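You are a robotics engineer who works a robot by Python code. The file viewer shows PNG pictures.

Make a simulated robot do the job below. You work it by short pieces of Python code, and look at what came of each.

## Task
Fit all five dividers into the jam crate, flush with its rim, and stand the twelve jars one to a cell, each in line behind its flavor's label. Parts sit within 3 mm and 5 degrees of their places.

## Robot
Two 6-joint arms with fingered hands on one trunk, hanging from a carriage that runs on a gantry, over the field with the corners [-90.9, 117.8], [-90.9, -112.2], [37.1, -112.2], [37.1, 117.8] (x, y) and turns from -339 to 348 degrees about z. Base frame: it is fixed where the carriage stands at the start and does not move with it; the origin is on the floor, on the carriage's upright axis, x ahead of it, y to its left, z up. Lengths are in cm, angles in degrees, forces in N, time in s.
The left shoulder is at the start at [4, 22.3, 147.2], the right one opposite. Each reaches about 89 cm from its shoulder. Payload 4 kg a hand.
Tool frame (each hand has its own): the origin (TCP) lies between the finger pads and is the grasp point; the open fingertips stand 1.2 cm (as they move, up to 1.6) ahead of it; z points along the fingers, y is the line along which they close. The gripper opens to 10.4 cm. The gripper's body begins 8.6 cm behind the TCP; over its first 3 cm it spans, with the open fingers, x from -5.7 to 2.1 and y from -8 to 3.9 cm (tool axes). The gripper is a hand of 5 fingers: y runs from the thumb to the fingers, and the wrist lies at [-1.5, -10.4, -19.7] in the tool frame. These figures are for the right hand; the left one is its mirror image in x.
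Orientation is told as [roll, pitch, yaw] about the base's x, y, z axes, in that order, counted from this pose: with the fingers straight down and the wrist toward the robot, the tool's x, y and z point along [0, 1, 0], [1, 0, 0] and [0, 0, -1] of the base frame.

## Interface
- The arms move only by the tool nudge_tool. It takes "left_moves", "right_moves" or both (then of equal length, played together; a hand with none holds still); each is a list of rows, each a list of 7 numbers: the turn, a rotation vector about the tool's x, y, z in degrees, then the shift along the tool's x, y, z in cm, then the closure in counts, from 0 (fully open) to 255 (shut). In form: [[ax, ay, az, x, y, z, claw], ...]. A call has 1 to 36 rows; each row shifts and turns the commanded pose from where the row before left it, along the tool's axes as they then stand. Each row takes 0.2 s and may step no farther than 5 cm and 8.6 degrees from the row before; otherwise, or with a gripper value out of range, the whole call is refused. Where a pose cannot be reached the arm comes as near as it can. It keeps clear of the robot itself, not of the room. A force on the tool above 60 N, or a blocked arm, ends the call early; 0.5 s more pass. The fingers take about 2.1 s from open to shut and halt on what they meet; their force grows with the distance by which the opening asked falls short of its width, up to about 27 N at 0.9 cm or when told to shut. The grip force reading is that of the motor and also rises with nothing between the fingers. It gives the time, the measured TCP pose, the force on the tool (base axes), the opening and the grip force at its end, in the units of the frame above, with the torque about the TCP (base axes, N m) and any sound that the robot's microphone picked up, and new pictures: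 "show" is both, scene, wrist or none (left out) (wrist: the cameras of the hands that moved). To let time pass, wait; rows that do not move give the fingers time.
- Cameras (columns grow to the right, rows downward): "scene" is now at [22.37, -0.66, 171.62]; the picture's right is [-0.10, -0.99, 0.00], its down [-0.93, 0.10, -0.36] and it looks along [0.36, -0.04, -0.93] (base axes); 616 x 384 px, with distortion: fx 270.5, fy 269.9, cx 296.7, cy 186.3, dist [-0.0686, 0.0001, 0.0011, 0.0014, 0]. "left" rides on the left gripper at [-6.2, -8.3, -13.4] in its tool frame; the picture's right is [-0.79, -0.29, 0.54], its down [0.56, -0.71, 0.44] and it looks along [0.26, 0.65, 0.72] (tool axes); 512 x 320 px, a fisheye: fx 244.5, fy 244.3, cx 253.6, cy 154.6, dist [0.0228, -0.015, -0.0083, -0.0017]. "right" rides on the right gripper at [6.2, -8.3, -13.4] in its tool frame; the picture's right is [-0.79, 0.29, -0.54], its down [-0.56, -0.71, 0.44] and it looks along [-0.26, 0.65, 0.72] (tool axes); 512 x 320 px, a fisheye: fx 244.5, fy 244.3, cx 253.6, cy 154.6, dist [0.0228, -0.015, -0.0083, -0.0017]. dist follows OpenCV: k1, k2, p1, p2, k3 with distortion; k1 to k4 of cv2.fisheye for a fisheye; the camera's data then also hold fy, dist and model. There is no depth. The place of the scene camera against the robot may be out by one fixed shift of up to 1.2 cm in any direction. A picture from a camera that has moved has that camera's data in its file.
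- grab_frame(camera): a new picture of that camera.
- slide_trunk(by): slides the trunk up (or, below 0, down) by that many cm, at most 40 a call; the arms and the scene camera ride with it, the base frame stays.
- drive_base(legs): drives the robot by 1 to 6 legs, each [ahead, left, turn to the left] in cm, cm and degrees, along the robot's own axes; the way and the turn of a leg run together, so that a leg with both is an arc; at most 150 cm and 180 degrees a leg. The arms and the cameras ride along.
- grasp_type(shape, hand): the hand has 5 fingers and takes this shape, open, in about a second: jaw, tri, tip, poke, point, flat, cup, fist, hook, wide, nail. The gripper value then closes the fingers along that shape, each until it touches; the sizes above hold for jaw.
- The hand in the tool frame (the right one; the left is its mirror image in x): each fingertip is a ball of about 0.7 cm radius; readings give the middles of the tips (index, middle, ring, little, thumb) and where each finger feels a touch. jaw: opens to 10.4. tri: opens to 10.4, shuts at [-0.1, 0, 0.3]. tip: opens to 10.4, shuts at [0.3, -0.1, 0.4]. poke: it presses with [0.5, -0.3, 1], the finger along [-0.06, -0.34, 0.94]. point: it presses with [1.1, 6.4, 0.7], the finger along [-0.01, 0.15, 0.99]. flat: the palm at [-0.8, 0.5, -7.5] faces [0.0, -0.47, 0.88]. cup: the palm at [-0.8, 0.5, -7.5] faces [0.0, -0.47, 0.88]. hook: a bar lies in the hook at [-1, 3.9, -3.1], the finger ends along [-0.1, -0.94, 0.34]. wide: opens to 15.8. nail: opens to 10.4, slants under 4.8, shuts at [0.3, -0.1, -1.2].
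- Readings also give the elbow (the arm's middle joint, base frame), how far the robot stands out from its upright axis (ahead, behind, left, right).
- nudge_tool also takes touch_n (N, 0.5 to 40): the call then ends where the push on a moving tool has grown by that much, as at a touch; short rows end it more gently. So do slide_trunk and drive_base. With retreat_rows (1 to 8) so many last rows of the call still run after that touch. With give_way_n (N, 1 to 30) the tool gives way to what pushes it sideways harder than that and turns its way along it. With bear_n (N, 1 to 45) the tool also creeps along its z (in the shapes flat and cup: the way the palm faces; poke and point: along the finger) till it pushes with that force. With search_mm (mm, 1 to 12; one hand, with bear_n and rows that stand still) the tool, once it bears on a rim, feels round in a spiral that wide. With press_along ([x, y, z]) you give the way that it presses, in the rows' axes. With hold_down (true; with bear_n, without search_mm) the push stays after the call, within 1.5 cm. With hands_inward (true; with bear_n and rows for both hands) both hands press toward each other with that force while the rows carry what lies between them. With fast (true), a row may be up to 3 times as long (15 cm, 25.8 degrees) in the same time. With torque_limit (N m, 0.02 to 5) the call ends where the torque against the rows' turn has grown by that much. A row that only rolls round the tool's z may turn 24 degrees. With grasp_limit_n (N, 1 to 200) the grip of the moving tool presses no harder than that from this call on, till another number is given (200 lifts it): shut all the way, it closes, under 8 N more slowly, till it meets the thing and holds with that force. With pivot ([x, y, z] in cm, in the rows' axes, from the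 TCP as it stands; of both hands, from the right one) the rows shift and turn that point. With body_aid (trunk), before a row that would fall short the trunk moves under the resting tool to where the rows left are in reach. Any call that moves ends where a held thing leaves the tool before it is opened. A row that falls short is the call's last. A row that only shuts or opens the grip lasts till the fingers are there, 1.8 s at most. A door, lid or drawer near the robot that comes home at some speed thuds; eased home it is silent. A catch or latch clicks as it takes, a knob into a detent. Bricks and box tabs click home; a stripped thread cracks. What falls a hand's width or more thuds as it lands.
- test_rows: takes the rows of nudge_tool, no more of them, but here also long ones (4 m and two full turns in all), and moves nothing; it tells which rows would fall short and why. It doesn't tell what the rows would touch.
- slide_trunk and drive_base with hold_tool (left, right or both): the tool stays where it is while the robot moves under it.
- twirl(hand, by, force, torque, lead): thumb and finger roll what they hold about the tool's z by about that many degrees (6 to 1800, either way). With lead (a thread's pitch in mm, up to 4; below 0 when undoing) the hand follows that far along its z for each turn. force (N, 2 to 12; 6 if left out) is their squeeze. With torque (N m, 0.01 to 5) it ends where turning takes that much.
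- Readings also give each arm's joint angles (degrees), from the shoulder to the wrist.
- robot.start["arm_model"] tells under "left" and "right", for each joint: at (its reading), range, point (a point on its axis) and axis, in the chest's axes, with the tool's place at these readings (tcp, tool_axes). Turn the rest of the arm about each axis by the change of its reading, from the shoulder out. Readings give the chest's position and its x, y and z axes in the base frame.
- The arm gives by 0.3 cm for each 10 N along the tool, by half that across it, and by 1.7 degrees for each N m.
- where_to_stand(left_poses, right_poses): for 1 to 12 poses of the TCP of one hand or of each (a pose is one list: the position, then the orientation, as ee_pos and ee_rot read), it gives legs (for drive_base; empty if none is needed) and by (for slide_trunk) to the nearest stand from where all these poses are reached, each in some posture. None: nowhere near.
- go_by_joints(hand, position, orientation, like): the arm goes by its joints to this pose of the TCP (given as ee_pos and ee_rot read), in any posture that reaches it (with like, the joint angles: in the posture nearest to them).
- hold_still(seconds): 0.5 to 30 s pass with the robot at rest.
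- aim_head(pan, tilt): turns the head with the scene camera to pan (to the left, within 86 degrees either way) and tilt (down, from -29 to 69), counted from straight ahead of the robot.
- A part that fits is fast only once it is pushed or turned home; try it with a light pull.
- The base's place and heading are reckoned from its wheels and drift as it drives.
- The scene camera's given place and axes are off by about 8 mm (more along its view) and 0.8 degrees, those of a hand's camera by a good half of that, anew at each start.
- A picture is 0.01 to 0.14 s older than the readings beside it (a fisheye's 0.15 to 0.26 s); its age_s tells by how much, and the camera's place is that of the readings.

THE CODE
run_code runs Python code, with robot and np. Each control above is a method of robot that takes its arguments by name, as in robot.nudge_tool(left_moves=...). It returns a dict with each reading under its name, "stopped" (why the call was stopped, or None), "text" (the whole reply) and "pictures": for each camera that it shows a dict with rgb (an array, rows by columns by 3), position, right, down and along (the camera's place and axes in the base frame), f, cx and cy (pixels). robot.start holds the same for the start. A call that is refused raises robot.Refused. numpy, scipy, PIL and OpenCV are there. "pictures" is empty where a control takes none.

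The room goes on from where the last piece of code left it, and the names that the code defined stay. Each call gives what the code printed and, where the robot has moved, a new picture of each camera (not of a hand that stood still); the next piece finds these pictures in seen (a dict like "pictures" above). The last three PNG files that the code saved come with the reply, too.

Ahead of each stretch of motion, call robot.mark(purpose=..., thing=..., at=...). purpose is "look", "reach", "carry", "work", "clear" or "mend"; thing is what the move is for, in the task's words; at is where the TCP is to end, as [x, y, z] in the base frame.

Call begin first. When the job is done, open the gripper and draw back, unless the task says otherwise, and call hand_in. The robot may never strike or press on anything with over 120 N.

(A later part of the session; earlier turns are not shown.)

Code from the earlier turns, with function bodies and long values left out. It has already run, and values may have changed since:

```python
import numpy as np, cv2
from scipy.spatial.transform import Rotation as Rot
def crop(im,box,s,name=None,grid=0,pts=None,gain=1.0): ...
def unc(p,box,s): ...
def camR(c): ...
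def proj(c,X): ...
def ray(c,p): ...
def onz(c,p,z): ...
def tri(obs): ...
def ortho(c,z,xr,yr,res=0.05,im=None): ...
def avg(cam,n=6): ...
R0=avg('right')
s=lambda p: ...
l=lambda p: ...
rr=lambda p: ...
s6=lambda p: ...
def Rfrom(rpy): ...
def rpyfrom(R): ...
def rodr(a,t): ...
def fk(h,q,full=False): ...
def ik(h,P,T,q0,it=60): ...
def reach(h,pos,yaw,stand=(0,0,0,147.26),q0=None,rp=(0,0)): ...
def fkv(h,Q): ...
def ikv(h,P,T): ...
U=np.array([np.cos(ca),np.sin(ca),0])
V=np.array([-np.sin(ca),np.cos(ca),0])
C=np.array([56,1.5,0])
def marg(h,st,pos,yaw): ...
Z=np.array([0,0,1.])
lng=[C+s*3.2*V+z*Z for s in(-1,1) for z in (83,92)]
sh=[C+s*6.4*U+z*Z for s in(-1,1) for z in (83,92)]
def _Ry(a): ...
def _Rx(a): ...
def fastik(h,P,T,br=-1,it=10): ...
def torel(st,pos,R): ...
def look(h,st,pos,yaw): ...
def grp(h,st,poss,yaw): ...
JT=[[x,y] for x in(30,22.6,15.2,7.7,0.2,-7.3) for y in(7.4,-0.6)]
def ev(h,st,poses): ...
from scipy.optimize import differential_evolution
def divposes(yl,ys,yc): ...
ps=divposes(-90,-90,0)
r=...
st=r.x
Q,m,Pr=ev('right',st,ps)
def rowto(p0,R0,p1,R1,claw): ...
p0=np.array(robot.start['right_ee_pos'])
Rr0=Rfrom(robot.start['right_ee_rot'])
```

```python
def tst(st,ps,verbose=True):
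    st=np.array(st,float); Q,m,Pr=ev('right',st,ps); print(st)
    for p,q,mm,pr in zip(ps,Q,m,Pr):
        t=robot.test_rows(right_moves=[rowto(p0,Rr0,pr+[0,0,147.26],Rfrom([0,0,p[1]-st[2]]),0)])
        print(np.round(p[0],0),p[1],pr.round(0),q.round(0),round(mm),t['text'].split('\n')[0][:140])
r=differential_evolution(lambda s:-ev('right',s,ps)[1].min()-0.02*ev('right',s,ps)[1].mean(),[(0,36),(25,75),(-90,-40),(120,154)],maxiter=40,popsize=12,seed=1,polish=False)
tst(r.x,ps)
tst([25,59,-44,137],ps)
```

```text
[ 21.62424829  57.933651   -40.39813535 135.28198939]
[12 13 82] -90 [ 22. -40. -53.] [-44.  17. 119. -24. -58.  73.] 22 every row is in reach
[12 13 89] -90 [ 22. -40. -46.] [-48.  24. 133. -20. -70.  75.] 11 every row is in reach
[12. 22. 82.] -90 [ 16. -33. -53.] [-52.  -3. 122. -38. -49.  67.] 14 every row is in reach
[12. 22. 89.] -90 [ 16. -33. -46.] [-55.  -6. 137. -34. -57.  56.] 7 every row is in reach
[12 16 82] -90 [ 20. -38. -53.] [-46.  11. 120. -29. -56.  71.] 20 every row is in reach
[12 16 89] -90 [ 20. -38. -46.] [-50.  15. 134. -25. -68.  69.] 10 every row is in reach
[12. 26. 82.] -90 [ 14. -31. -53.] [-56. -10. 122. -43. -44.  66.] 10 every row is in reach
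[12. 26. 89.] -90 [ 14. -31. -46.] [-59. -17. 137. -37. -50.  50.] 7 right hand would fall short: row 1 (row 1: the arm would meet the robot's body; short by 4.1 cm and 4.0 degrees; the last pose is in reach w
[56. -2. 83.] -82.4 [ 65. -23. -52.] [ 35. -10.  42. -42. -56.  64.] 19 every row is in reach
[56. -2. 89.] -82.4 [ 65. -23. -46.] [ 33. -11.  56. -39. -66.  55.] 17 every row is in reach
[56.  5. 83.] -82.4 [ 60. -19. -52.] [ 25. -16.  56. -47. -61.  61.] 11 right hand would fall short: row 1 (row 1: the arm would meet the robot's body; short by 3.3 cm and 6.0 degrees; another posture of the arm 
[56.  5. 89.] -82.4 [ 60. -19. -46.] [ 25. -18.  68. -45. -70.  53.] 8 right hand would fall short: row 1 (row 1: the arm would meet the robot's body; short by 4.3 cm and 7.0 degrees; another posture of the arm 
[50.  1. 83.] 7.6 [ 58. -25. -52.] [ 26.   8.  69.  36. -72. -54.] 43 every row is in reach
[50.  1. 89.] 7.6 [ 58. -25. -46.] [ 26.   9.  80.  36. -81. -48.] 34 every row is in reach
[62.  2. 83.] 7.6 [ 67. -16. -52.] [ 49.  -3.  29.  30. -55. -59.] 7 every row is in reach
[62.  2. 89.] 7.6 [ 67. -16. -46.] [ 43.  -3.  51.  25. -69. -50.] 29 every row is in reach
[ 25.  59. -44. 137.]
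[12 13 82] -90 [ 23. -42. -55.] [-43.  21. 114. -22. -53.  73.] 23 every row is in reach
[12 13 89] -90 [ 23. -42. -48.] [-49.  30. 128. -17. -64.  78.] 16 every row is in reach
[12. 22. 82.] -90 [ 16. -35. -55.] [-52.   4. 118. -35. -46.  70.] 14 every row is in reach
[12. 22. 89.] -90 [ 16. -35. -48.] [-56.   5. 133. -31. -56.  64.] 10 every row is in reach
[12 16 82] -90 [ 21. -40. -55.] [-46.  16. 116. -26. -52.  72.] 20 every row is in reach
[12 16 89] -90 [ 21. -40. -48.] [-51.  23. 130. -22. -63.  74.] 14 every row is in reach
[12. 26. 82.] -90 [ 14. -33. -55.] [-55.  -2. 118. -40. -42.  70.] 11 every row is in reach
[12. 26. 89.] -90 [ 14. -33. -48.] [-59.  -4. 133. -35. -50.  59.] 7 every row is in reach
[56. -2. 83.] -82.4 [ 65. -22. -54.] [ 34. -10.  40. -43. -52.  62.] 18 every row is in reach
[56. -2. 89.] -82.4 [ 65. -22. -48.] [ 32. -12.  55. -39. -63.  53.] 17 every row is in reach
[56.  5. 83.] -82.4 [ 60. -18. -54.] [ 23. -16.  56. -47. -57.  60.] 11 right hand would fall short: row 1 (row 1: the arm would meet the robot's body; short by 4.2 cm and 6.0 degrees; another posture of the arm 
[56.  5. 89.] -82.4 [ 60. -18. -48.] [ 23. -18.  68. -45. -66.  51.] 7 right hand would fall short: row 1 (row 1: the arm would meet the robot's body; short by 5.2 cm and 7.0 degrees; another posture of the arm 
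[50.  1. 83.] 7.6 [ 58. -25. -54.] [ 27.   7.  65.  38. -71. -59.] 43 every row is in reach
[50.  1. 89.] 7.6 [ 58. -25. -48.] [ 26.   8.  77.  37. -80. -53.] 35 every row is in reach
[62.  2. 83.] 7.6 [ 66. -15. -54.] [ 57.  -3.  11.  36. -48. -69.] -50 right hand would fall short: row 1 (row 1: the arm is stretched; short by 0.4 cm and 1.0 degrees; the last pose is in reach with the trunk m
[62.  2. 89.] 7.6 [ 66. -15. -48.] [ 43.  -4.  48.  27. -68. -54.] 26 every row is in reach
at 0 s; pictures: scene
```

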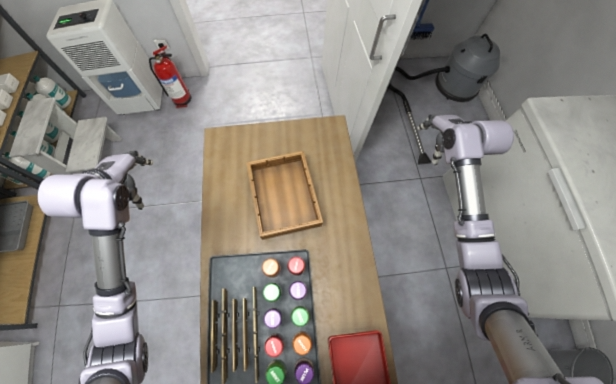

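```python
def ev(h,st,poses):
    P=np.array([p for p,y in poses],float); R=np.array([Rfrom([0,0,y]) for p,y in poses])
    Pr,Tr=torel(np.tile(st,(len(P),1)),P,R); Q,m=fastik(h,Pr,Tr,it=14)
    m=np.minimum(m,(Q[:,1]+12)*1.5)
    return Q,np.where(np.hypot(Pr[:,0],Pr[:,1])>27,m,-45),Pr
def opt(ps,bd,h='right'):
    def f(s):
        m=ev(h,s,ps)[1]; return -m.min()-0.02*m.mean()
    r=differential_evolution(f,bd,maxiter=35,popsize=10,seed=2,polish=False); print(r.x.round(1),ev(h,r.x,ps)[1].round(0)); return r.x
bd=[(0,36),(25,80),(-90,0),(120,154)]
pl=ps[:4]+ps[8:12]; pS=ps[4:8]+ps[12:]
opt(ps,bd); opt(pl,bd); opt(pS,bd)
pS2=[(p,90) for p,y in ps[4:8]]+ps[12:]; opt(pS2,bd); opt(pl+pS2,bd)
bd2=[(-25,20),(-70,-15),(50,130),(120,154)]
ps9=divposes(90,90,0); opt(ps9,bd2); opt(ps9[:4]+ps9[8:12],bd2); opt(ps9[4:8]+ps9[12:],bd2)
```

```text
[ 19.6  61.1 -32.2 134.6] [17.  6. 12.  7. 15.  8. 10.  6. 16. 16.  8.  7. 46. 38.  7. 29.]
[ 14.4  60.2 -24.  136.9] [18. 11. 14. 11. 11. 24. 16. 15.]
[ 25.4  59.4 -45.2 135. ] [20. 10. 10.  6. 28. 29.  7. 11.]
[ 27.8  55.3 -39.6 143.5] [24. 20. 25. 17. 35. 37. 18. 17.]
[ 18.5  56.5 -27.5 141.1] [17. 11. 12.  6. 16. 16.  9.  7. 30.  6. 24. 12. 44. 47.  6. 29.]
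[ -6.1 -35.6 100.6 147.8] [14. 13. 17. 17. 15. 14. 18. 18. 24. 12. 13. 18. 46. 39. 14. 31.]
[ -5.1 -41.6 100.3 145.3] [14. 13. 17. 17. 23. 13. 13. 20.]
[ -4.5 -35.8 110.6 147.8] [24. 25. 24. 30. 38. 27. 24. 24.]
at 0 s; pictures: none, as the robot has not moved
```

```python
ps9=divposes(90,90,0)
tst([-6,-36,100.5,147.26],ps9)
pj=[(p+[z],135) for p in (JT[0],JT[1],JT[8],JT[9],JT[10],JT[11]) for z in(85,93)]+[(C+a*9.6*U+b*6.4*V+z*Z,52.6) for a in(-1,1) for b in(-1,1) for z in(85,93)]
tst([-6,-36,100.5,147.26],pj)
opt(pj,bd2); opt(pj+ps9,bd2)
```

```text
[ -6.   -36.   100.5  147.26]
[12 13 82] 90 [ 45. -27. -65.] [ -3.  -3.  75. -14. -36.  18.] 14 every row is in reach
[12 13 89] 90 [ 45. -27. -58.] [ -6.  -4.  92. -12. -50.  14.] 13 every row is in reach
[12. 22. 82.] 90 [ 54. -28. -65.] [ 15.  -1.  54. -13. -32.  19.] 17 every row is in reach
[12. 22. 89.] 90 [ 54. -28. -58.] [ 10.  -1.  74.  -9. -48.  14.] 17 every row is in reach
[12 16 82] 90 [ 48. -27. -65.] [  2.  -2.  70. -14. -36.  18.] 15 every row is in reach
[12 16 89] 90 [ 48. -27. -58.] [ -1.  -3.  87. -11. -50.  14.] 14 every row is in reach
[12. 26. 82.] 90 [ 57. -29. -65.] [ 22.   0.  43. -13. -29.  20.] 18 every row is in reach
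[12. 26. 89.] 90 [ 57. -29. -58.] [ 16.   0.  66.  -9. -46.  15.] 18 every row is in reach
[56. -2. 83.] 97.6 [ 22. -68. -64.] [-17.  52.  48. 119. -31. -75.] 23 every row is in reach
[56. -2. 89.] 97.6 [ 22. -68. -58.] [-35.  64.  68. 129. -20. -66.] 11 every row is in reach
[56.  5. 83.] 97.6 [ 29. -68. -64.] [ -1.  48.  38. 104. -35. -71.] 16 every row is in reach
[56.  5. 89.] 97.6 [ 29. -68. -58.] [-21.  58.  65. 101. -26. -47.] 17 every row is in reach
[50.  1. 83.] 7.6 [ 26. -61. -64.] [-14.  29.  69.  -9. -60. 104.] 46 every row is in reach
[50.  1. 89.] 7.6 [ 26. -61. -58.] [-21.  36.  85.  -2. -70. 106.] 39 every row is in reach
[62.  2. 83.] 7.6 [ 25. -74. -64.] [  1.  37.  37.  -0. -40.  92.] 15 every row is in reach
[62.  2. 89.] 7.6 [ 25. -74. -58.] [-13.  45.  62.   9. -53.  96.] 30 every row is in reach
[ -6.   -36.   100.5  147.26]
[30.  7. 85.] 135 [ 36. -43. -62.] [-13.  35.  85.  66. -47. -53.] 39 every row is in reach
[30.  7. 93.] 135 [ 36. -43. -54.] [-21.  46. 102.  65. -46. -37.] 29 every row is in reach
[30. -1. 85.] 135 [ 28. -42. -62.] [-28.  38.  96.  67. -37. -50.] 29 every row is in reach
[30. -1. 93.] 135 [ 28. -42. -54.] [-40.  54. 112.  62. -30. -28.] 21 every row is in reach
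[ 0.  7. 85.] 135 [ 42. -14. -62.] [ -6. -11.  90.  14. -55. -43.] 2 every row is in reach
[ 0.  7. 93.] 135 [ 42. -14. -54.] [ -7. -14. 106.  10. -69. -41.] -3 right hand would fall short: row 1 (row 1: the arm would meet the robot's body; short by 1.7 cm and 2.0 degrees; another posture of the arm 
[ 0. -1. 85.] 135 [ 34. -13. -62.] [-18. -15. 101.  12. -54. -48.] -4 right hand would fall short: row 1 (row 1: the arm would meet the robot's body; short by 3.9 cm and 3.0 degrees; another posture of the arm 
[ 0. -1. 93.] 135 [ 34. -13. -54.] [-20. -20. 116.   7. -68. -47.] -12 right hand would fall short: row 1 (row 1: the arm would meet the robot's body; short by 6.2 cm and 5.0 degrees; another posture of the arm 
[-7.  7. 85.] 135 [ 43.  -7. -62.] [ -3. -20.  84.   4. -51. -43.] -13 right hand would fall short: row 1 (row 1: the arm would meet the robot's body; short by 10.1 cm and 8.0 degrees; another posture of the arm
[-7.  7. 93.] 135 [ 43.  -7. -54.] [ -5. -26.  99.  -2. -65. -43.] -21 right hand would fall short: row 1 (row 1: the arm would meet the robot's body; short by 11.2 cm and 10.0 degrees; another posture of the ar
[-7. -1. 85.] 135 [ 35.  -5. -62.] [-16. -26.  94.   2. -50. -49.] -21 right hand would fall short: row 1 (row 1: the arm would meet the robot's body; short by 14.4 cm and 11.0 degrees; another posture of the ar
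[-7. -1. 93.] 135 [ 35.  -5. -54.] [-18. -35. 109.  -4. -63. -53.] -34 right hand would fall short: row 1 (row 1: the arm would meet the robot's body; short by 15.5 cm and 11.0 degrees; another posture of the ar
[47. -6. 85.] 52.6 [ 20. -58. -62.] [-41.  38.  83. -18. -28.  93.] 20 every row is in reach
[47. -6. 93.] 52.6 [ 20. -58. -54.] [-60.  58. 100. -19. -36. 117.] 6 every row is in reach
[46.  7. 85.] 52.6 [ 32. -59. -62.] [-18.  33.  75.  -3. -37.  66.] 29 every row is in reach
[46.  7. 93.] 52.6 [ 32. -59. -54.] [-28.  44.  94.   4. -47.  74.] 31 every row is in reach
[66. -4. 85.] 52.6 [ 19. -77. -62.] [-20.  48.  48.  53. -12.  22.] 4 every row is in reach
[66. -4. 93.] 52.6 [ 19. -77. -54.] [-45.  61.  65.  13.  -7.  85.] -1 every row is in reach
[65.  9. 85.] 52.6 [ 31. -78. -62.] [ 24.  45.  11.  67. -20. -22.] -50 right hand would fall short: row 1 (row 1: the arm is stretched; short by 1.7 cm and 2.0 degrees; the last pose is in reach with the trunk m
[65.  9. 93.] 52.6 [ 31. -78. -54.] [ -9.  53.  56.  40. -28.  35.] 20 every row is in reach
[ 14.8 -54.  130.  150.1] [23. 27. 19. 22. 21. 22. 13. 11.  3. 12.  5.  1. 29. 17. 38. 33.  9.  2.  5. 21.]
[  1.9 -50.5 108.1 143.1] [ 44.  36.  39.  29.   7.   5.  -1.  -5.  -4.  -8. -13. -20.  36.  18.  42.  35.  15.   4. -50.  24.  17.  16. -50.  21.  18.  18. -50.  -4.  14.   6.  23.
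  19.  43.  32.  16.  32.]
at 0 s; pictures: scene
```

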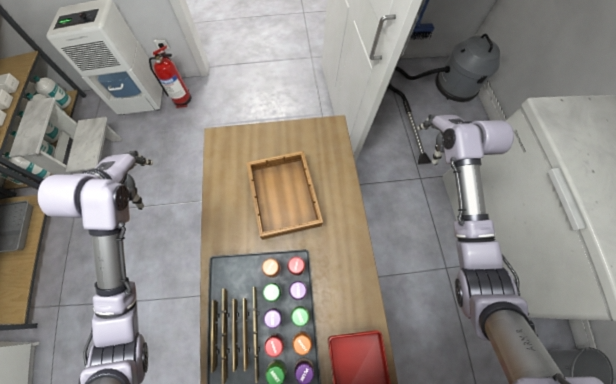

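```python
def leg_to(cur,tgt):
    th=tgt[2]-cur[2]; d=np.array(tgt[:2],float)-cur[:2]; a=np.radians(-(cur[2]+th/2))
    v=np.array([np.cos(a)*d[0]-np.sin(a)*d[1],np.sin(a)*d[0]+np.cos(a)*d[1]])/np.sinc(np.radians(th/2)/np.pi)
    return [float(v[0]),float(v[1]),float(th)]
lg=np.array(leg_to(np.array([-0.14,0.04,-0.1]),[-6,-36.5,100.5])); print(lg)
robot.mark(purpose='reach',thing='long divider',at=[26,28,104])
r=robot.drive_base(legs=[list(lg*0.62)]); print(r['text'])
```

```text
[-36.31197438 -21.55098575 100.6       ]
time: 3.4
left_ee_pos: [-21.42, 40.22, 110.96]
left_ee_rot: [-0.1, -0.1, 64.2]
left_wrist_force: [-0.4, 0.0, -0.7]
left_wrist_torque: [0.0, 0.0, 0.0]
left_gripper_width: 10.34
left_grasp_force: 0.2
left_shape: jaw
left_fingertips: [[-1.07, 5.77, 0.31], [0.99, 5.95, 0.43], [3.08, 5.86, 0.0], [5.49, 5.48, -1.83], [-0.02, -5.99, 0.23]]
left_joint angles: [11.3, 21.2, 0.0, 112.0, 19.1, -85.0, 7.8]
left_elbow: [-36.79, 4.68, 116.17]
right_ee_pos: [52.52, 12.42, 103.73]
right_ee_rot: [0.1, 0.0, 64.1]
right_wrist_force: [-0.3, -0.1, 0.3]
right_wrist_torque: [0.0, -0.01, -0.03]
right_gripper_width: 10.35
right_grasp_force: 0.0
right_shape: jaw
right_fingertips: [[1.13, 5.85, 0.31], [-0.98, 5.84, 0.34], [-3.15, 5.85, 0.03], [-5.48, 5.53, -1.82], [-0.03, -5.92, 0.24]]
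right_joint angles: [21.5, 21.8, 0.0, 82.6, 22.8, -67.6, -3.0]
right_elbow: [28.21, -20.86, 118.4]
trunk travel left (down, up): [-72.5, 7.5]
robot x, y, heading: [-11.62, -22.57, 63.7]
stands out: [66.8, 9.4, 42.5, 48.7]
chest position: [-11.44, -22.28, 147.23]
chest axes: [[0.4366, 0.8997, -0.0001], [-0.8997, 0.4366, 0.0], [0.0, 0.0001, 1.0]]
head pan, tilt: [-5.9, 68.8]
at 3 s; pictures: scene, right, left
```

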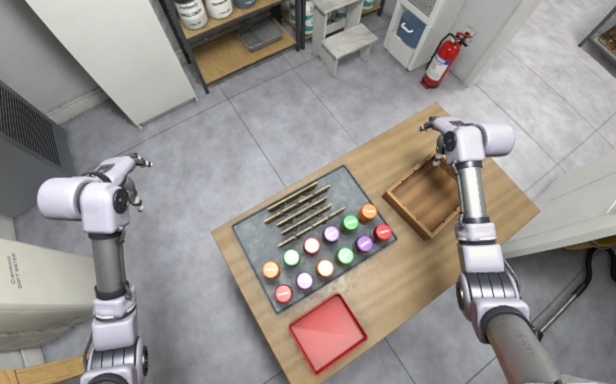

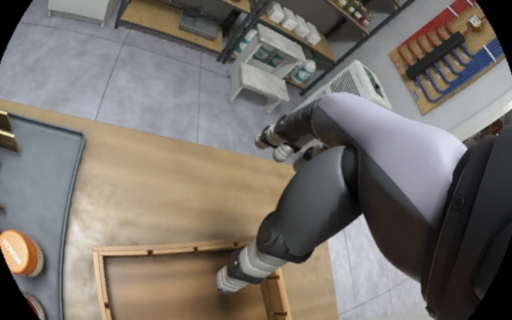

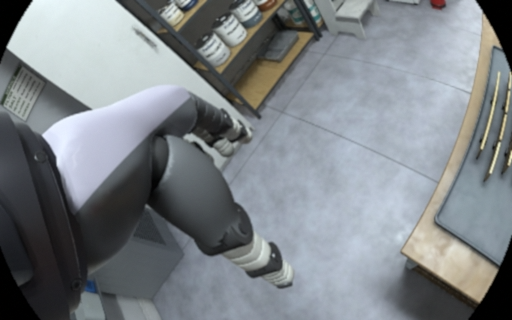

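```python
r1=r
S1=avg('scene'); L1=avg('left'); R1=avg('right')
crop(S1['rgb'],(220,155,410,320),6,'a.png',grid=10)
crop(R1['rgb'],(0,100,310,320),4,'b.png',grid=10)
crop(L1['rgb'],(420,40,512,270),5,'c.png',grid=10)
```

```text
at 3 s; pictures: a.png, b.png, c.png
```

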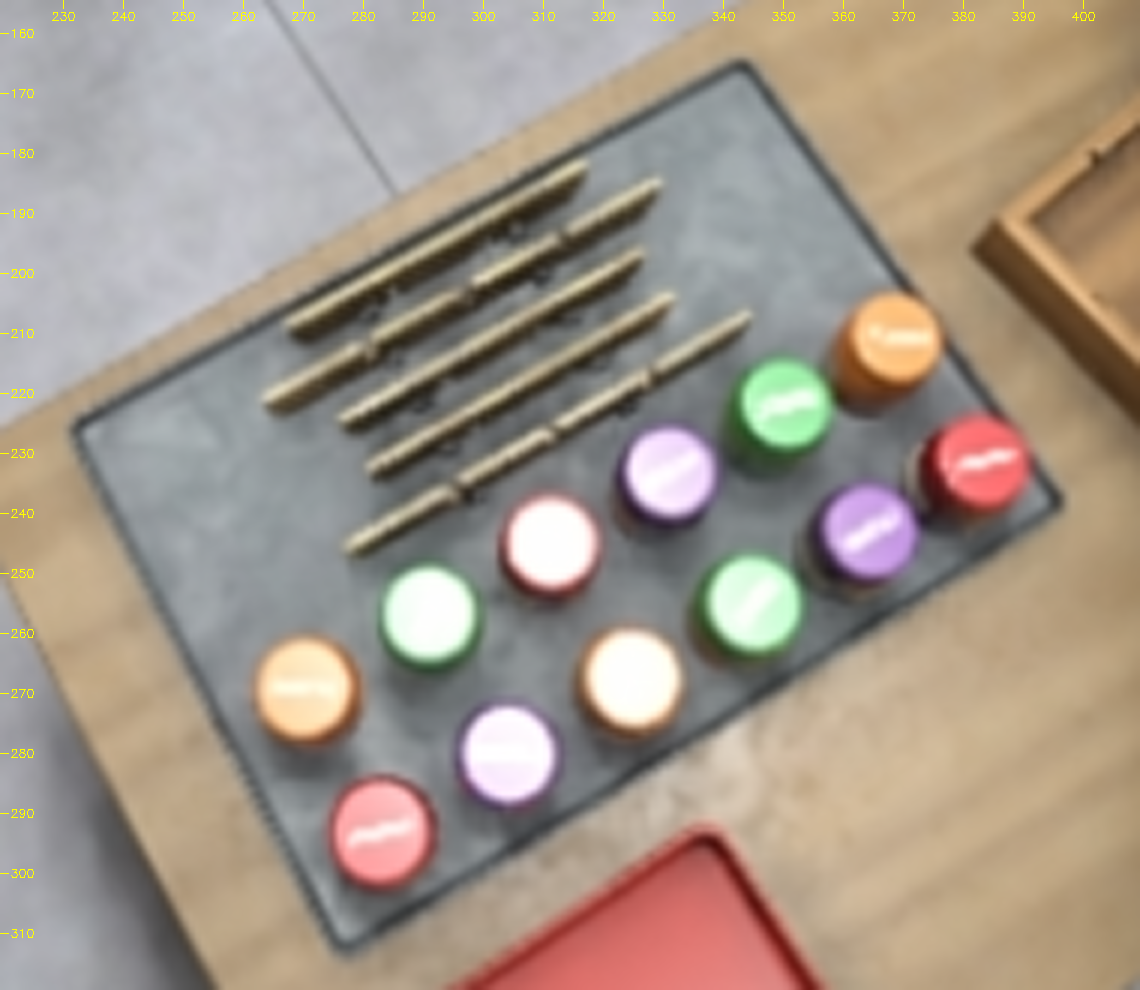

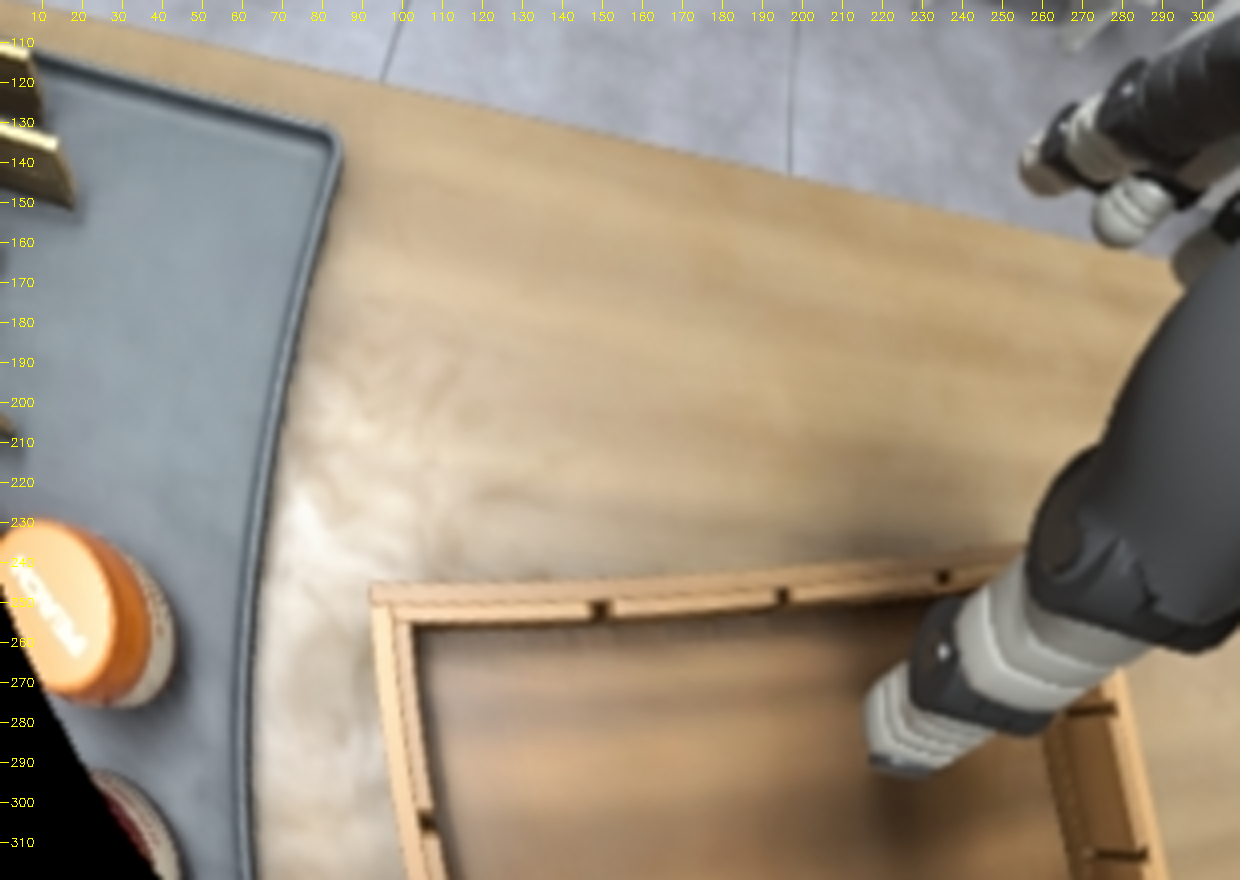

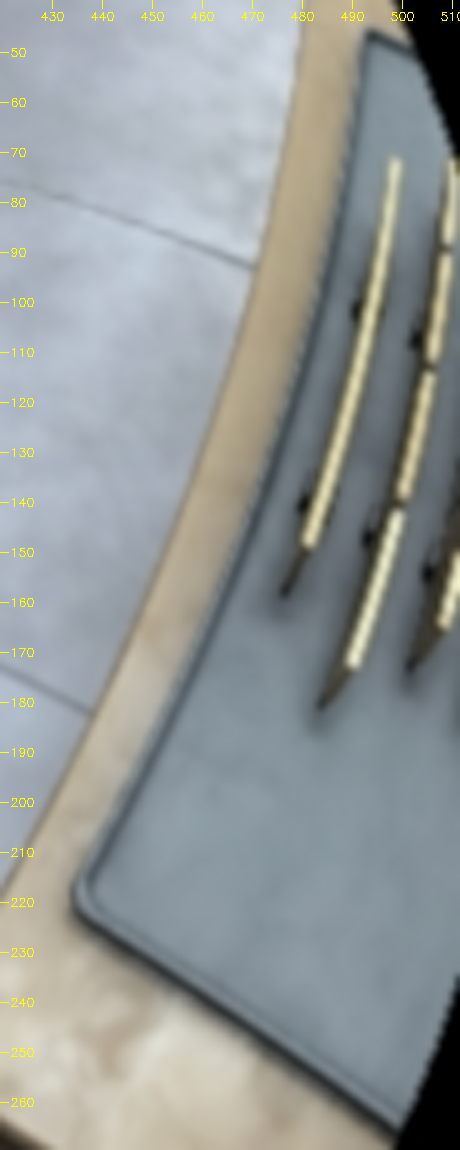

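```python
b=(220,155,410,320); s6=lambda p:unc(p,b,6)
for n,p in dict(j1=(893,338),j2=(977,462),j3=(784,404),j4=(869,531),j5=(669,472),j6=(754,604),j7=(550,541),j8=(631,677),j9=(430,612),j10=(508,754),j11=(305,688),j12=(382,830)).items():
    print(n,onz(S1,s6(p),85).round(1))
b=(0,100,310,320); print(onz(R1,unc([(370,584),(412,625),(600,608),(783,596),(943,577),(427,821),(1110,708),(1140,855)],b,4),84).round(2))
print(onz(S1,[(381.5,196)],84))
```

```text
j1 [[32.3  6.1 85. ]]
j2 [[31.9 -2.  85. ]]
j3 [[24.9  6.2 85. ]]
j4 [[24.7 -1.8 85. ]]
j5 [[17.4  6.5 85. ]]
j6 [[17.3 -1.7 85. ]]
j7 [[10.   6.7 85. ]]
j8 [[ 9.8 -1.4 85. ]]
j9 [[ 2.7  6.9 85. ]]
j10 [[ 2.3 -1.2 85. ]]
j11 [[-4.8  7.  85. ]]
j12 [[-5. -1. 85.]]
[[41.47 10.83 84.  ]
 [42.92  9.72 84.  ]
 [49.11 10.91 84.  ]
 [55.6  11.7  84.  ]
 [62.11 12.57 84.  ]
 [43.38  3.49 84.  ]
 [69.48  6.89 84.  ]
 [70.25  0.37 84.  ]]
[[39.74718158  8.03688299 84.        ]]
at 3 s; pictures: none, as the robot has not moved
```

```python
lg=leg_to(np.array(r1['robot x, y, heading']),[-5.5,-36,100]); print(lg)
robot.mark(purpose='reach',thing='long divider',at=[26,29,104])
r=robot.drive_base(legs=[lg]); print(r['text']); r2=r
```

```text
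[-12.637050890711803, -8.096834568488529, 36.3]
time: 5.7
left_ee_pos: [-50.46, 9.05, 111.04]
left_ee_rot: [0.0, 0.0, 100.4]
left_wrist_force: [-0.5, -0.1, -0.1]
left_wrist_torque: [0.01, 0.02, -0.01]
left_gripper_width: 10.34
left_grasp_force: 0.1
left_shape: jaw
left_fingertips: [[-1.07, 5.77, 0.31], [0.99, 5.95, 0.43], [3.08, 5.86, 0.0], [5.49, 5.48, -1.83], [-0.02, -5.99, 0.23]]
left_joint angles: [11.3, 21.2, 0.0, 112.0, 19.1, -85.0, 7.8]
left_elbow: [-42.11, -28.65, 116.19]
right_ee_pos: [25.66, 30.24, 103.61]
right_ee_rot: [0.1, 0.0, 100.3]
right_wrist_force: [0.3, -0.6, 0.2]
right_wrist_torque: [0.02, 0.04, -0.01]
right_gripper_width: 10.35
right_grasp_force: 0.0
right_shape: jaw
right_fingertips: [[1.13, 5.85, 0.31], [-0.98, 5.84, 0.34], [-3.15, 5.85, 0.03], [-5.48, 5.53, -1.82], [-0.03, -5.92, 0.24]]
right_joint angles: [21.5, 21.8, 0.0, 82.6, 22.8, -67.7, -3.0]
right_elbow: [25.51, -11.04, 118.41]
trunk travel left (down, up): [-72.5, 7.5]
robot x, y, heading: [-5.54, -35.26, 100.2]
stands out: [66.8, 9.4, 42.5, 48.7]
chest position: [-5.54, -35.7, 147.13]
chest axes: [[-0.18, 0.9837, -0.0001], [-0.9837, -0.18, 0.0], [0.0, 0.0001, 1.0]]
head pan, tilt: [-5.9, 68.8]
at 6 s; pictures: scene, right, left
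```

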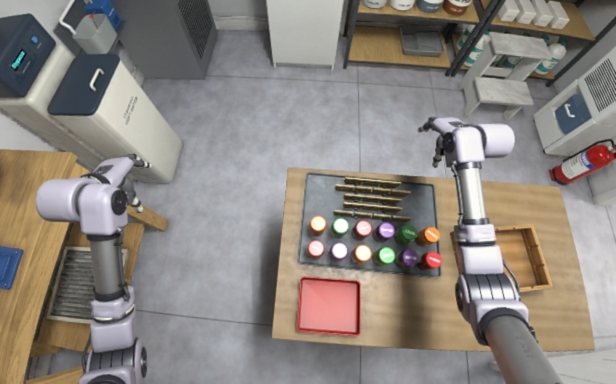

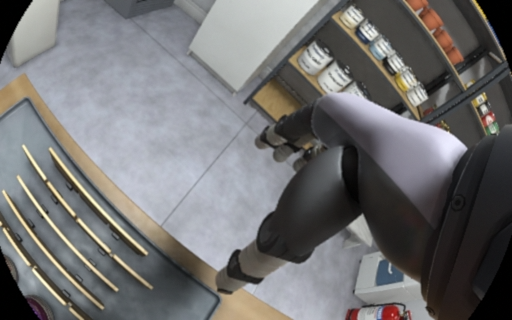

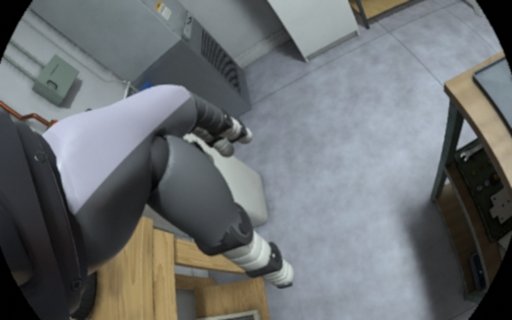

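```python
S2=avg('scene'); L2=avg('left'); R2=avg('right')
robot.mark(purpose='reach',thing='long divider',at=[13,13,82])
r=robot.grasp_type(shape='tri',hand='right'); print(r['text'])
R2b=avg('right',3)
crop(R2['rgb'],(0,130,230,320),5,'a.png',grid=10)
crop(S2['rgb'],(290,165,450,285),7,'b.png',grid=10)
crop(R2b['rgb'],(180,70,512,320),3.5,'c.png',grid=20,gain=1.2)
```

```text
time: 6.6
left_ee_pos: [-50.48, 9.02, 111.05]
left_ee_rot: [0.0, 0.0, 100.4]
left_wrist_force: [-0.1, 0.0, 0.3]
left_wrist_torque: [0.05, -0.02, -0.01]
left_gripper_width: 10.34
left_grasp_force: 0.2
left_shape: jaw
left_fingertips: [[-1.07, 5.77, 0.31], [0.99, 5.95, 0.43], [3.08, 5.86, 0.0], [5.49, 5.48, -1.83], [-0.02, -5.99, 0.23]]
left_joint angles: [11.4, 21.2, 0.0, 112.0, 19.1, -85.0, 7.8]
left_elbow: [-42.02, -29.25, 116.59]
right_ee_pos: [25.65, 30.24, 103.62]
right_ee_rot: [0.1, 0.0, 100.3]
right_wrist_force: [-0.7, 0.4, 0.8]
right_wrist_torque: [-0.02, 0.05, 0.0]
right_gripper_width: 10.36
right_grasp_force: 0.0
right_shape: tri
right_fingertips: [[1.13, 5.85, 0.31], [-0.98, 5.84, 0.34], [-2.59, -0.8, -5.05], [-4.22, -1.02, -5.66], [-0.03, -5.92, 0.24]]
right_joint angles: [21.5, 21.8, 0.0, 82.6, 22.8, -67.6, -3.0]
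right_elbow: [25.51, -11.04, 118.41]
trunk travel left (down, up): [-72.5, 7.5]
robot x, y, heading: [-5.53, -35.29, 100.2]
stands out: [66.8, 9.4, 42.5, 48.7]
chest position: [-5.53, -35.72, 147.13]
chest axes: [[-0.1804, 0.9836, 0.0], [-0.9836, -0.1804, 0.0], [0.0, 0.0, 1.0]]
head pan, tilt: [-5.9, 68.8]
at 7 s; pictures: scene, a.png, b.png, c.png
```

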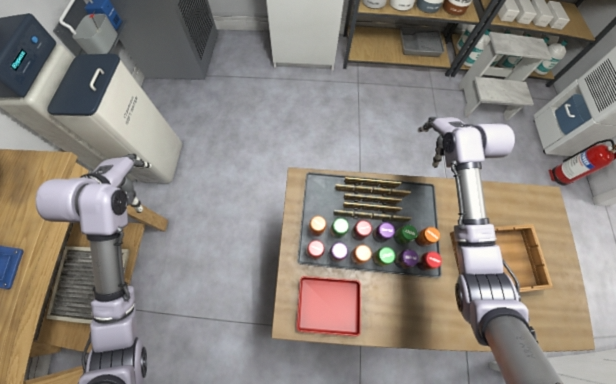

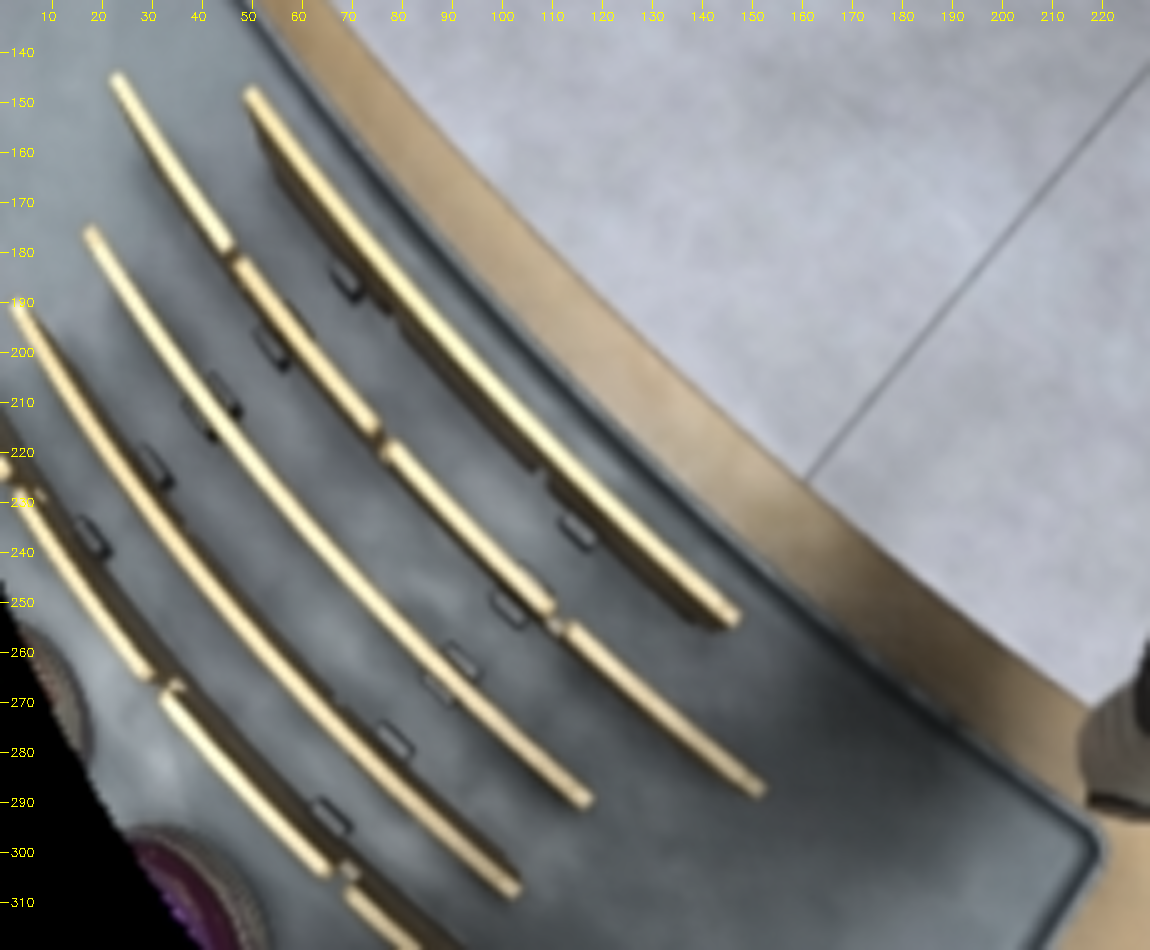

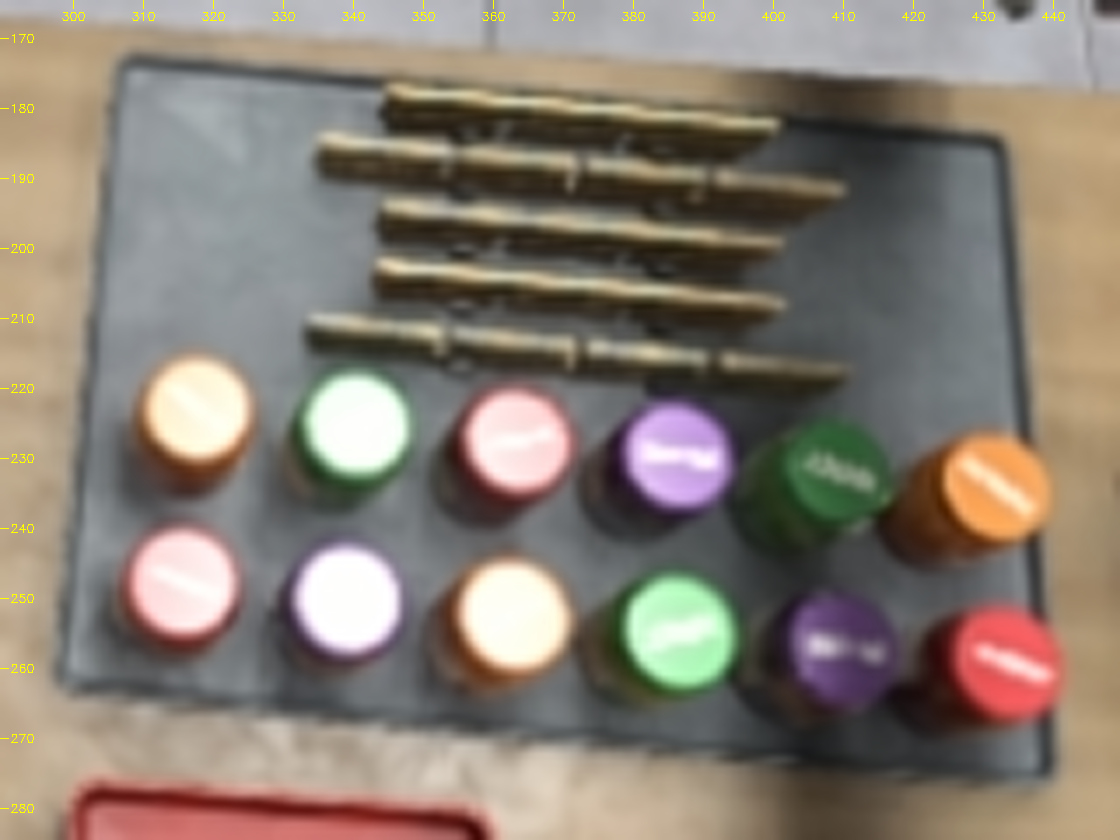

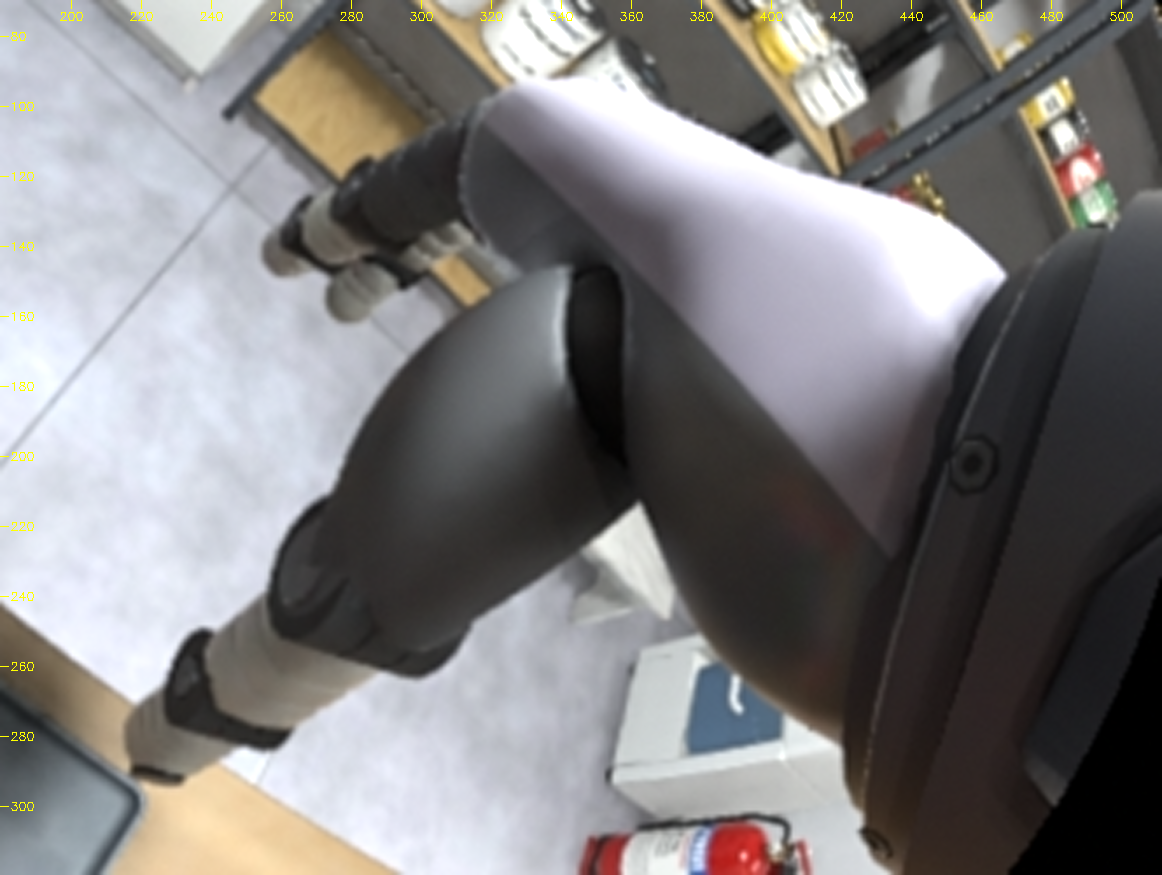

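```python
lib4=r'''
from scipy.spatial.transform import Slerp
ST={'r':None,'claw':0}
VIEWS=[]
def pose(r=None):
    r=r or ST['r']; return np.array(r['right_ee_pos'],float),Rfrom(r['right_ee_rot'])
def brief(r):
    print('t',r['time'],'stop:',r['stopped'],'pos',r['right_ee_pos'],'rot',r['right_ee_rot'],'F',r['right_wrist_force'],'T',r['right_wrist_torque'],'w',r['right_gripper_width'],'g',r['right_grasp_force'])
    known=('time','left_','right_ee','right_wrist','right_gripper','right_grasp','right_shape','right_elbow','trunk','robot x','stands','chest','head')
    for l in r['text'].split('\n'):
        if not l.startswith(known): print('   ',l)
def asR(o):
    o=np.array(o,float)
    if o.ndim==0: return Rfrom([0,0,float(o)])
    return Rfrom(o) if o.ndim==1 else o
def plan(wps,step=4.0,astep=7.5,rnd=3.0,p0=None,R0=None,c0=None,ease=True,nmin=1):
    if p0 is None: p0,R0=pose()
    c0=ST['claw'] if c0 is None else c0
    P=[p0]+[np.array(w[0],float) for w in wps]; Rs=[R0]+[asR(w[1]) for w in wps]; Cs=[c0]+[w[2] for w in wps]
    seg=[max(np.linalg.norm(P[i+1]-P[i]),np.degrees(Rot.from_matrix(Rs[i].T@Rs[i+1]).magnitude())*step/astep,1e-3) for i in range(len(wps))]
    s=np.r_[0,np.cumsum(seg)]; N=2000; u=np.linspace(0,s[-1],N)
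    Pd=np.stack([np.interp(u,s,np.array(P)[:,k]) for k in range(3)],1)
    rv=np.array([Rot.from_matrix(R@R0.T).as_rotvec() for R in Rs]); Vd=np.stack([np.interp(u,s,rv[:,k]) for k in range(3)],1)
    Cd=np.interp(u,s,Cs)
    if len(wps)>1 and rnd>0:
        w=np.minimum(np.minimum(u,s[-1]-u),rnd); k=(w/(u[1]-u[0])).astype(int); i=np.arange(N)
        def sm(A):
            cs=np.vstack([np.zeros(3),np.cumsum(A,0)]); return (cs[i+k+1]-cs[i-k])/(2*k+1)[:,None]
        Pd=sm(Pd); Vd=sm(Vd)
    n=max(int(np.ceil(s[-1]/step))+(2 if ease and s[-1]>step*0.6 else 0),nmin)
    wt=np.ones(n)
    if ease and n>=5: wt[0]=wt[-1]=0.35; wt[1]=wt[-2]=0.7
    elif ease and n>=3: wt[0]=wt[-1]=0.5
    idx=np.rint(np.cumsum(wt)/wt.sum()*(N-1)).astype(int)
    rows=[]; pp,Rp=p0,R0; path=[]
    for j in idx:
        R=Rot.from_rotvec(Vd[j]).as_matrix()@R0
        rows.append([float(x) for x in rowto(pp,Rp,Pd[j],R,0)[:6]]+[int(round(Cd[j]))]); pp,Rp=Pd[j],R; path.append((pp,Rp))
    ST['path']=path
    return rows
def run(rows,**kw):
    r=robot.nudge_tool(right_moves=rows,**kw); ST['r']=r; ST['claw']=rows[-1][6]; brief(r); return r
def go(wps,step=4.0,astep=7.5,rnd=3.0,still=0,ease=True,nmin=1,test=True,**kw):
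    rows=plan(wps,step,astep,rnd,ease=ease,nmin=nmin); rows+=[[0]*6+[rows[-1][6]]]*still
    if test:
        t=robot.test_rows(right_moves=rows)['text']
        if not t.startswith('every row'): raise RuntimeError(t)
    return run(rows,**kw)
def snap(name,n=4,scene=False):
    c=avg('right',n); c['name']=name; c['r']=ST['r']; VIEWS.append(c); globals()[name]=c
    if scene:
        s=avg('scene',n); s['r']=ST['r']; globals()['S'+name]=s
    return c
def full(c,name,s=2.6,gain=1.0,pts=None): crop(c['rgb'],(0,0,c['rgb'].shape[1],c['rgb'].shape[0]),s,name,grid=20,gain=gain,pts=pts)
'''
open('lib4.py','w').write(lib4); exec(lib4)
ST['r']=r; R2['r']=r2; R1['r']=r1; R0['r']=robot.start
robot.mark(purpose='reach',thing='long divider',at=[13,13,82])
go([([17,19,98],94,130)],step=2.6,still=1); snap('A1',scene=True)
go([([13,13.5,92],90,205)],step=2.6,still=1); snap('A2',scene=True)
full(A1,'a.png'); full(A2,'b.png')
```

```text
t 8.9 stop: None pos [17.01, 19.06, 98.18] rot [-0.5, 0.0, 94.0] F [0.3, -0.6, 0.2] T [0.01, 0.01, -0.02] w 5.14 g 0.1
    right_fingertips: [[0.85, 3.21, 0.41], [-0.98, 3.19, 0.42], [-2.53, -0.7, -5.62], [-4.23, -0.99, -6.25], [0.0, -3.42, 0.34]]
    right_joint angles: [2.4, 6.5, 0.0, 101.1, 1.4, -66.8, 8.0]
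    right joints allow a turn about the tool's z of: [130.0, -120.0]
t 10.8 stop: None pos [12.83, 13.42, 91.97] rot [0.6, 0.0, 90.3] F [0.2, 0.5, -0.3] T [-0.01, 0.01, 0.02] w 1.97 g 0.0
    right_fingertips: [[0.67, 1.49, 0.44], [-0.97, 1.49, 0.41], [-2.53, -0.7, -5.62], [-4.21, -0.97, -6.31], [-0.04, -1.69, 0.23]]
    right_joint angles: [-5.8, -3.1, 0.0, 98.3, -9.5, -56.0, 11.6]
    right joints allow a turn about the tool's z of: [40.0, -150.0]
at 11 s; pictures: scene, right, a.png, b.png
```

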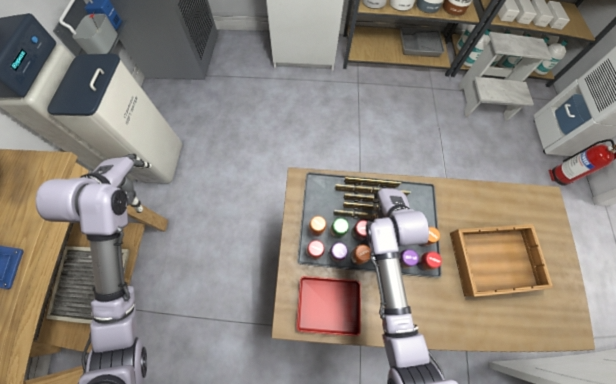

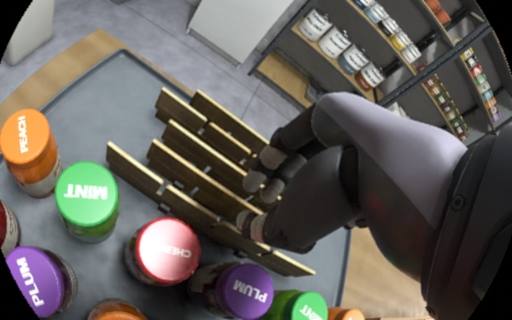

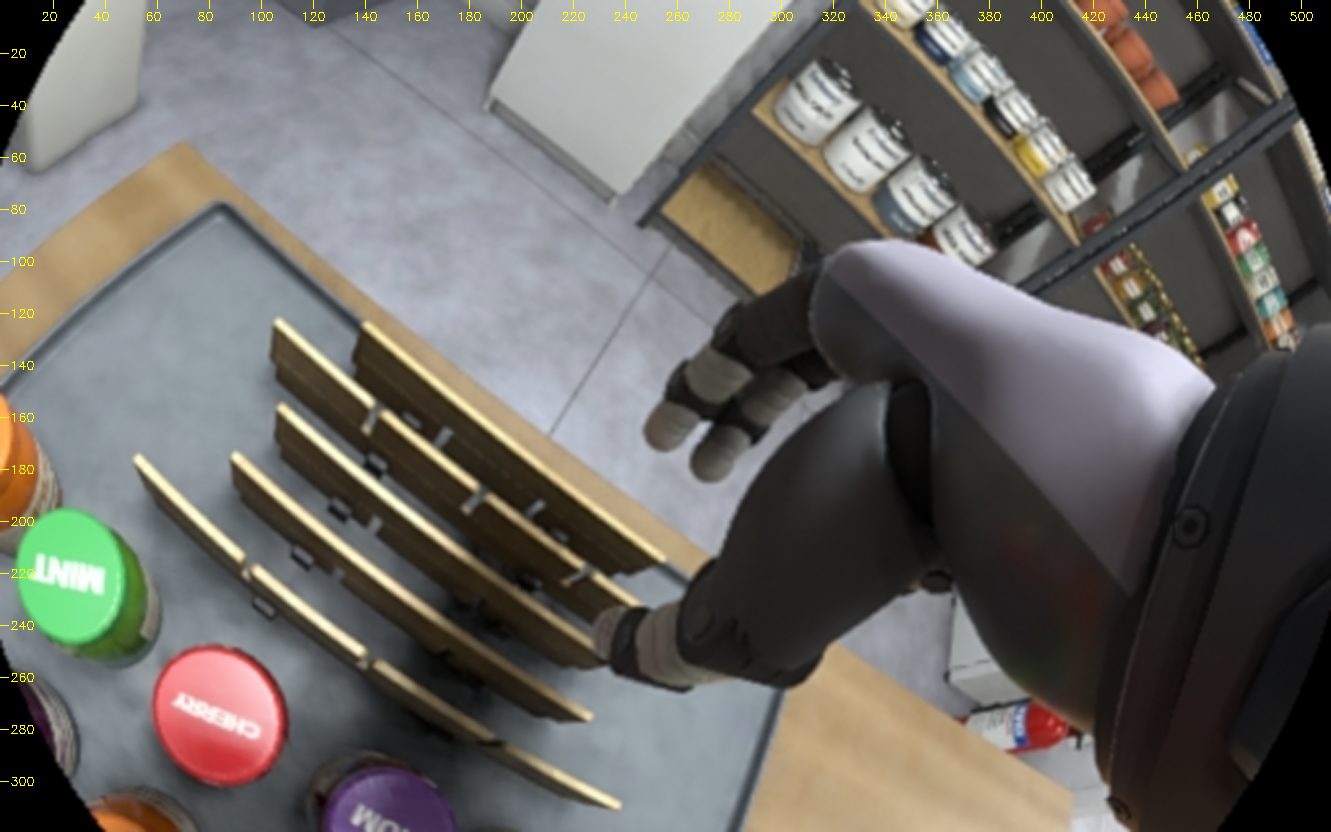

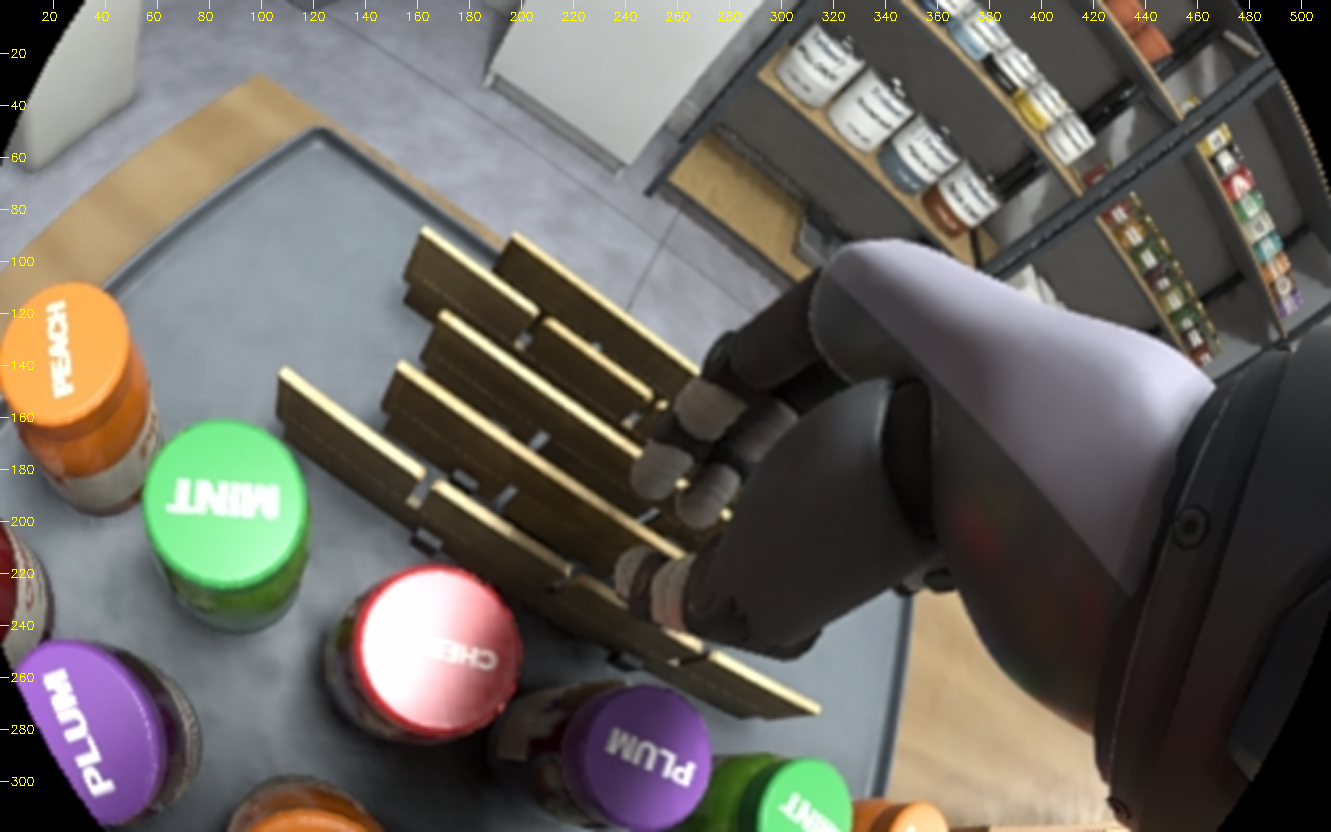

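```python
crop(A1['rgb'],(40,110,270,320),5.5,'a.png',grid=10,gain=1.15)
crop(A2['rgb'],(95,75,325,285),5.5,'b.png',grid=10,gain=1.15)
crop(SA2['rgb'],(440,215,560,305),10,'c.png',grid=10)
```

```text
at 11 s; pictures: a.png, b.png, c.png
```

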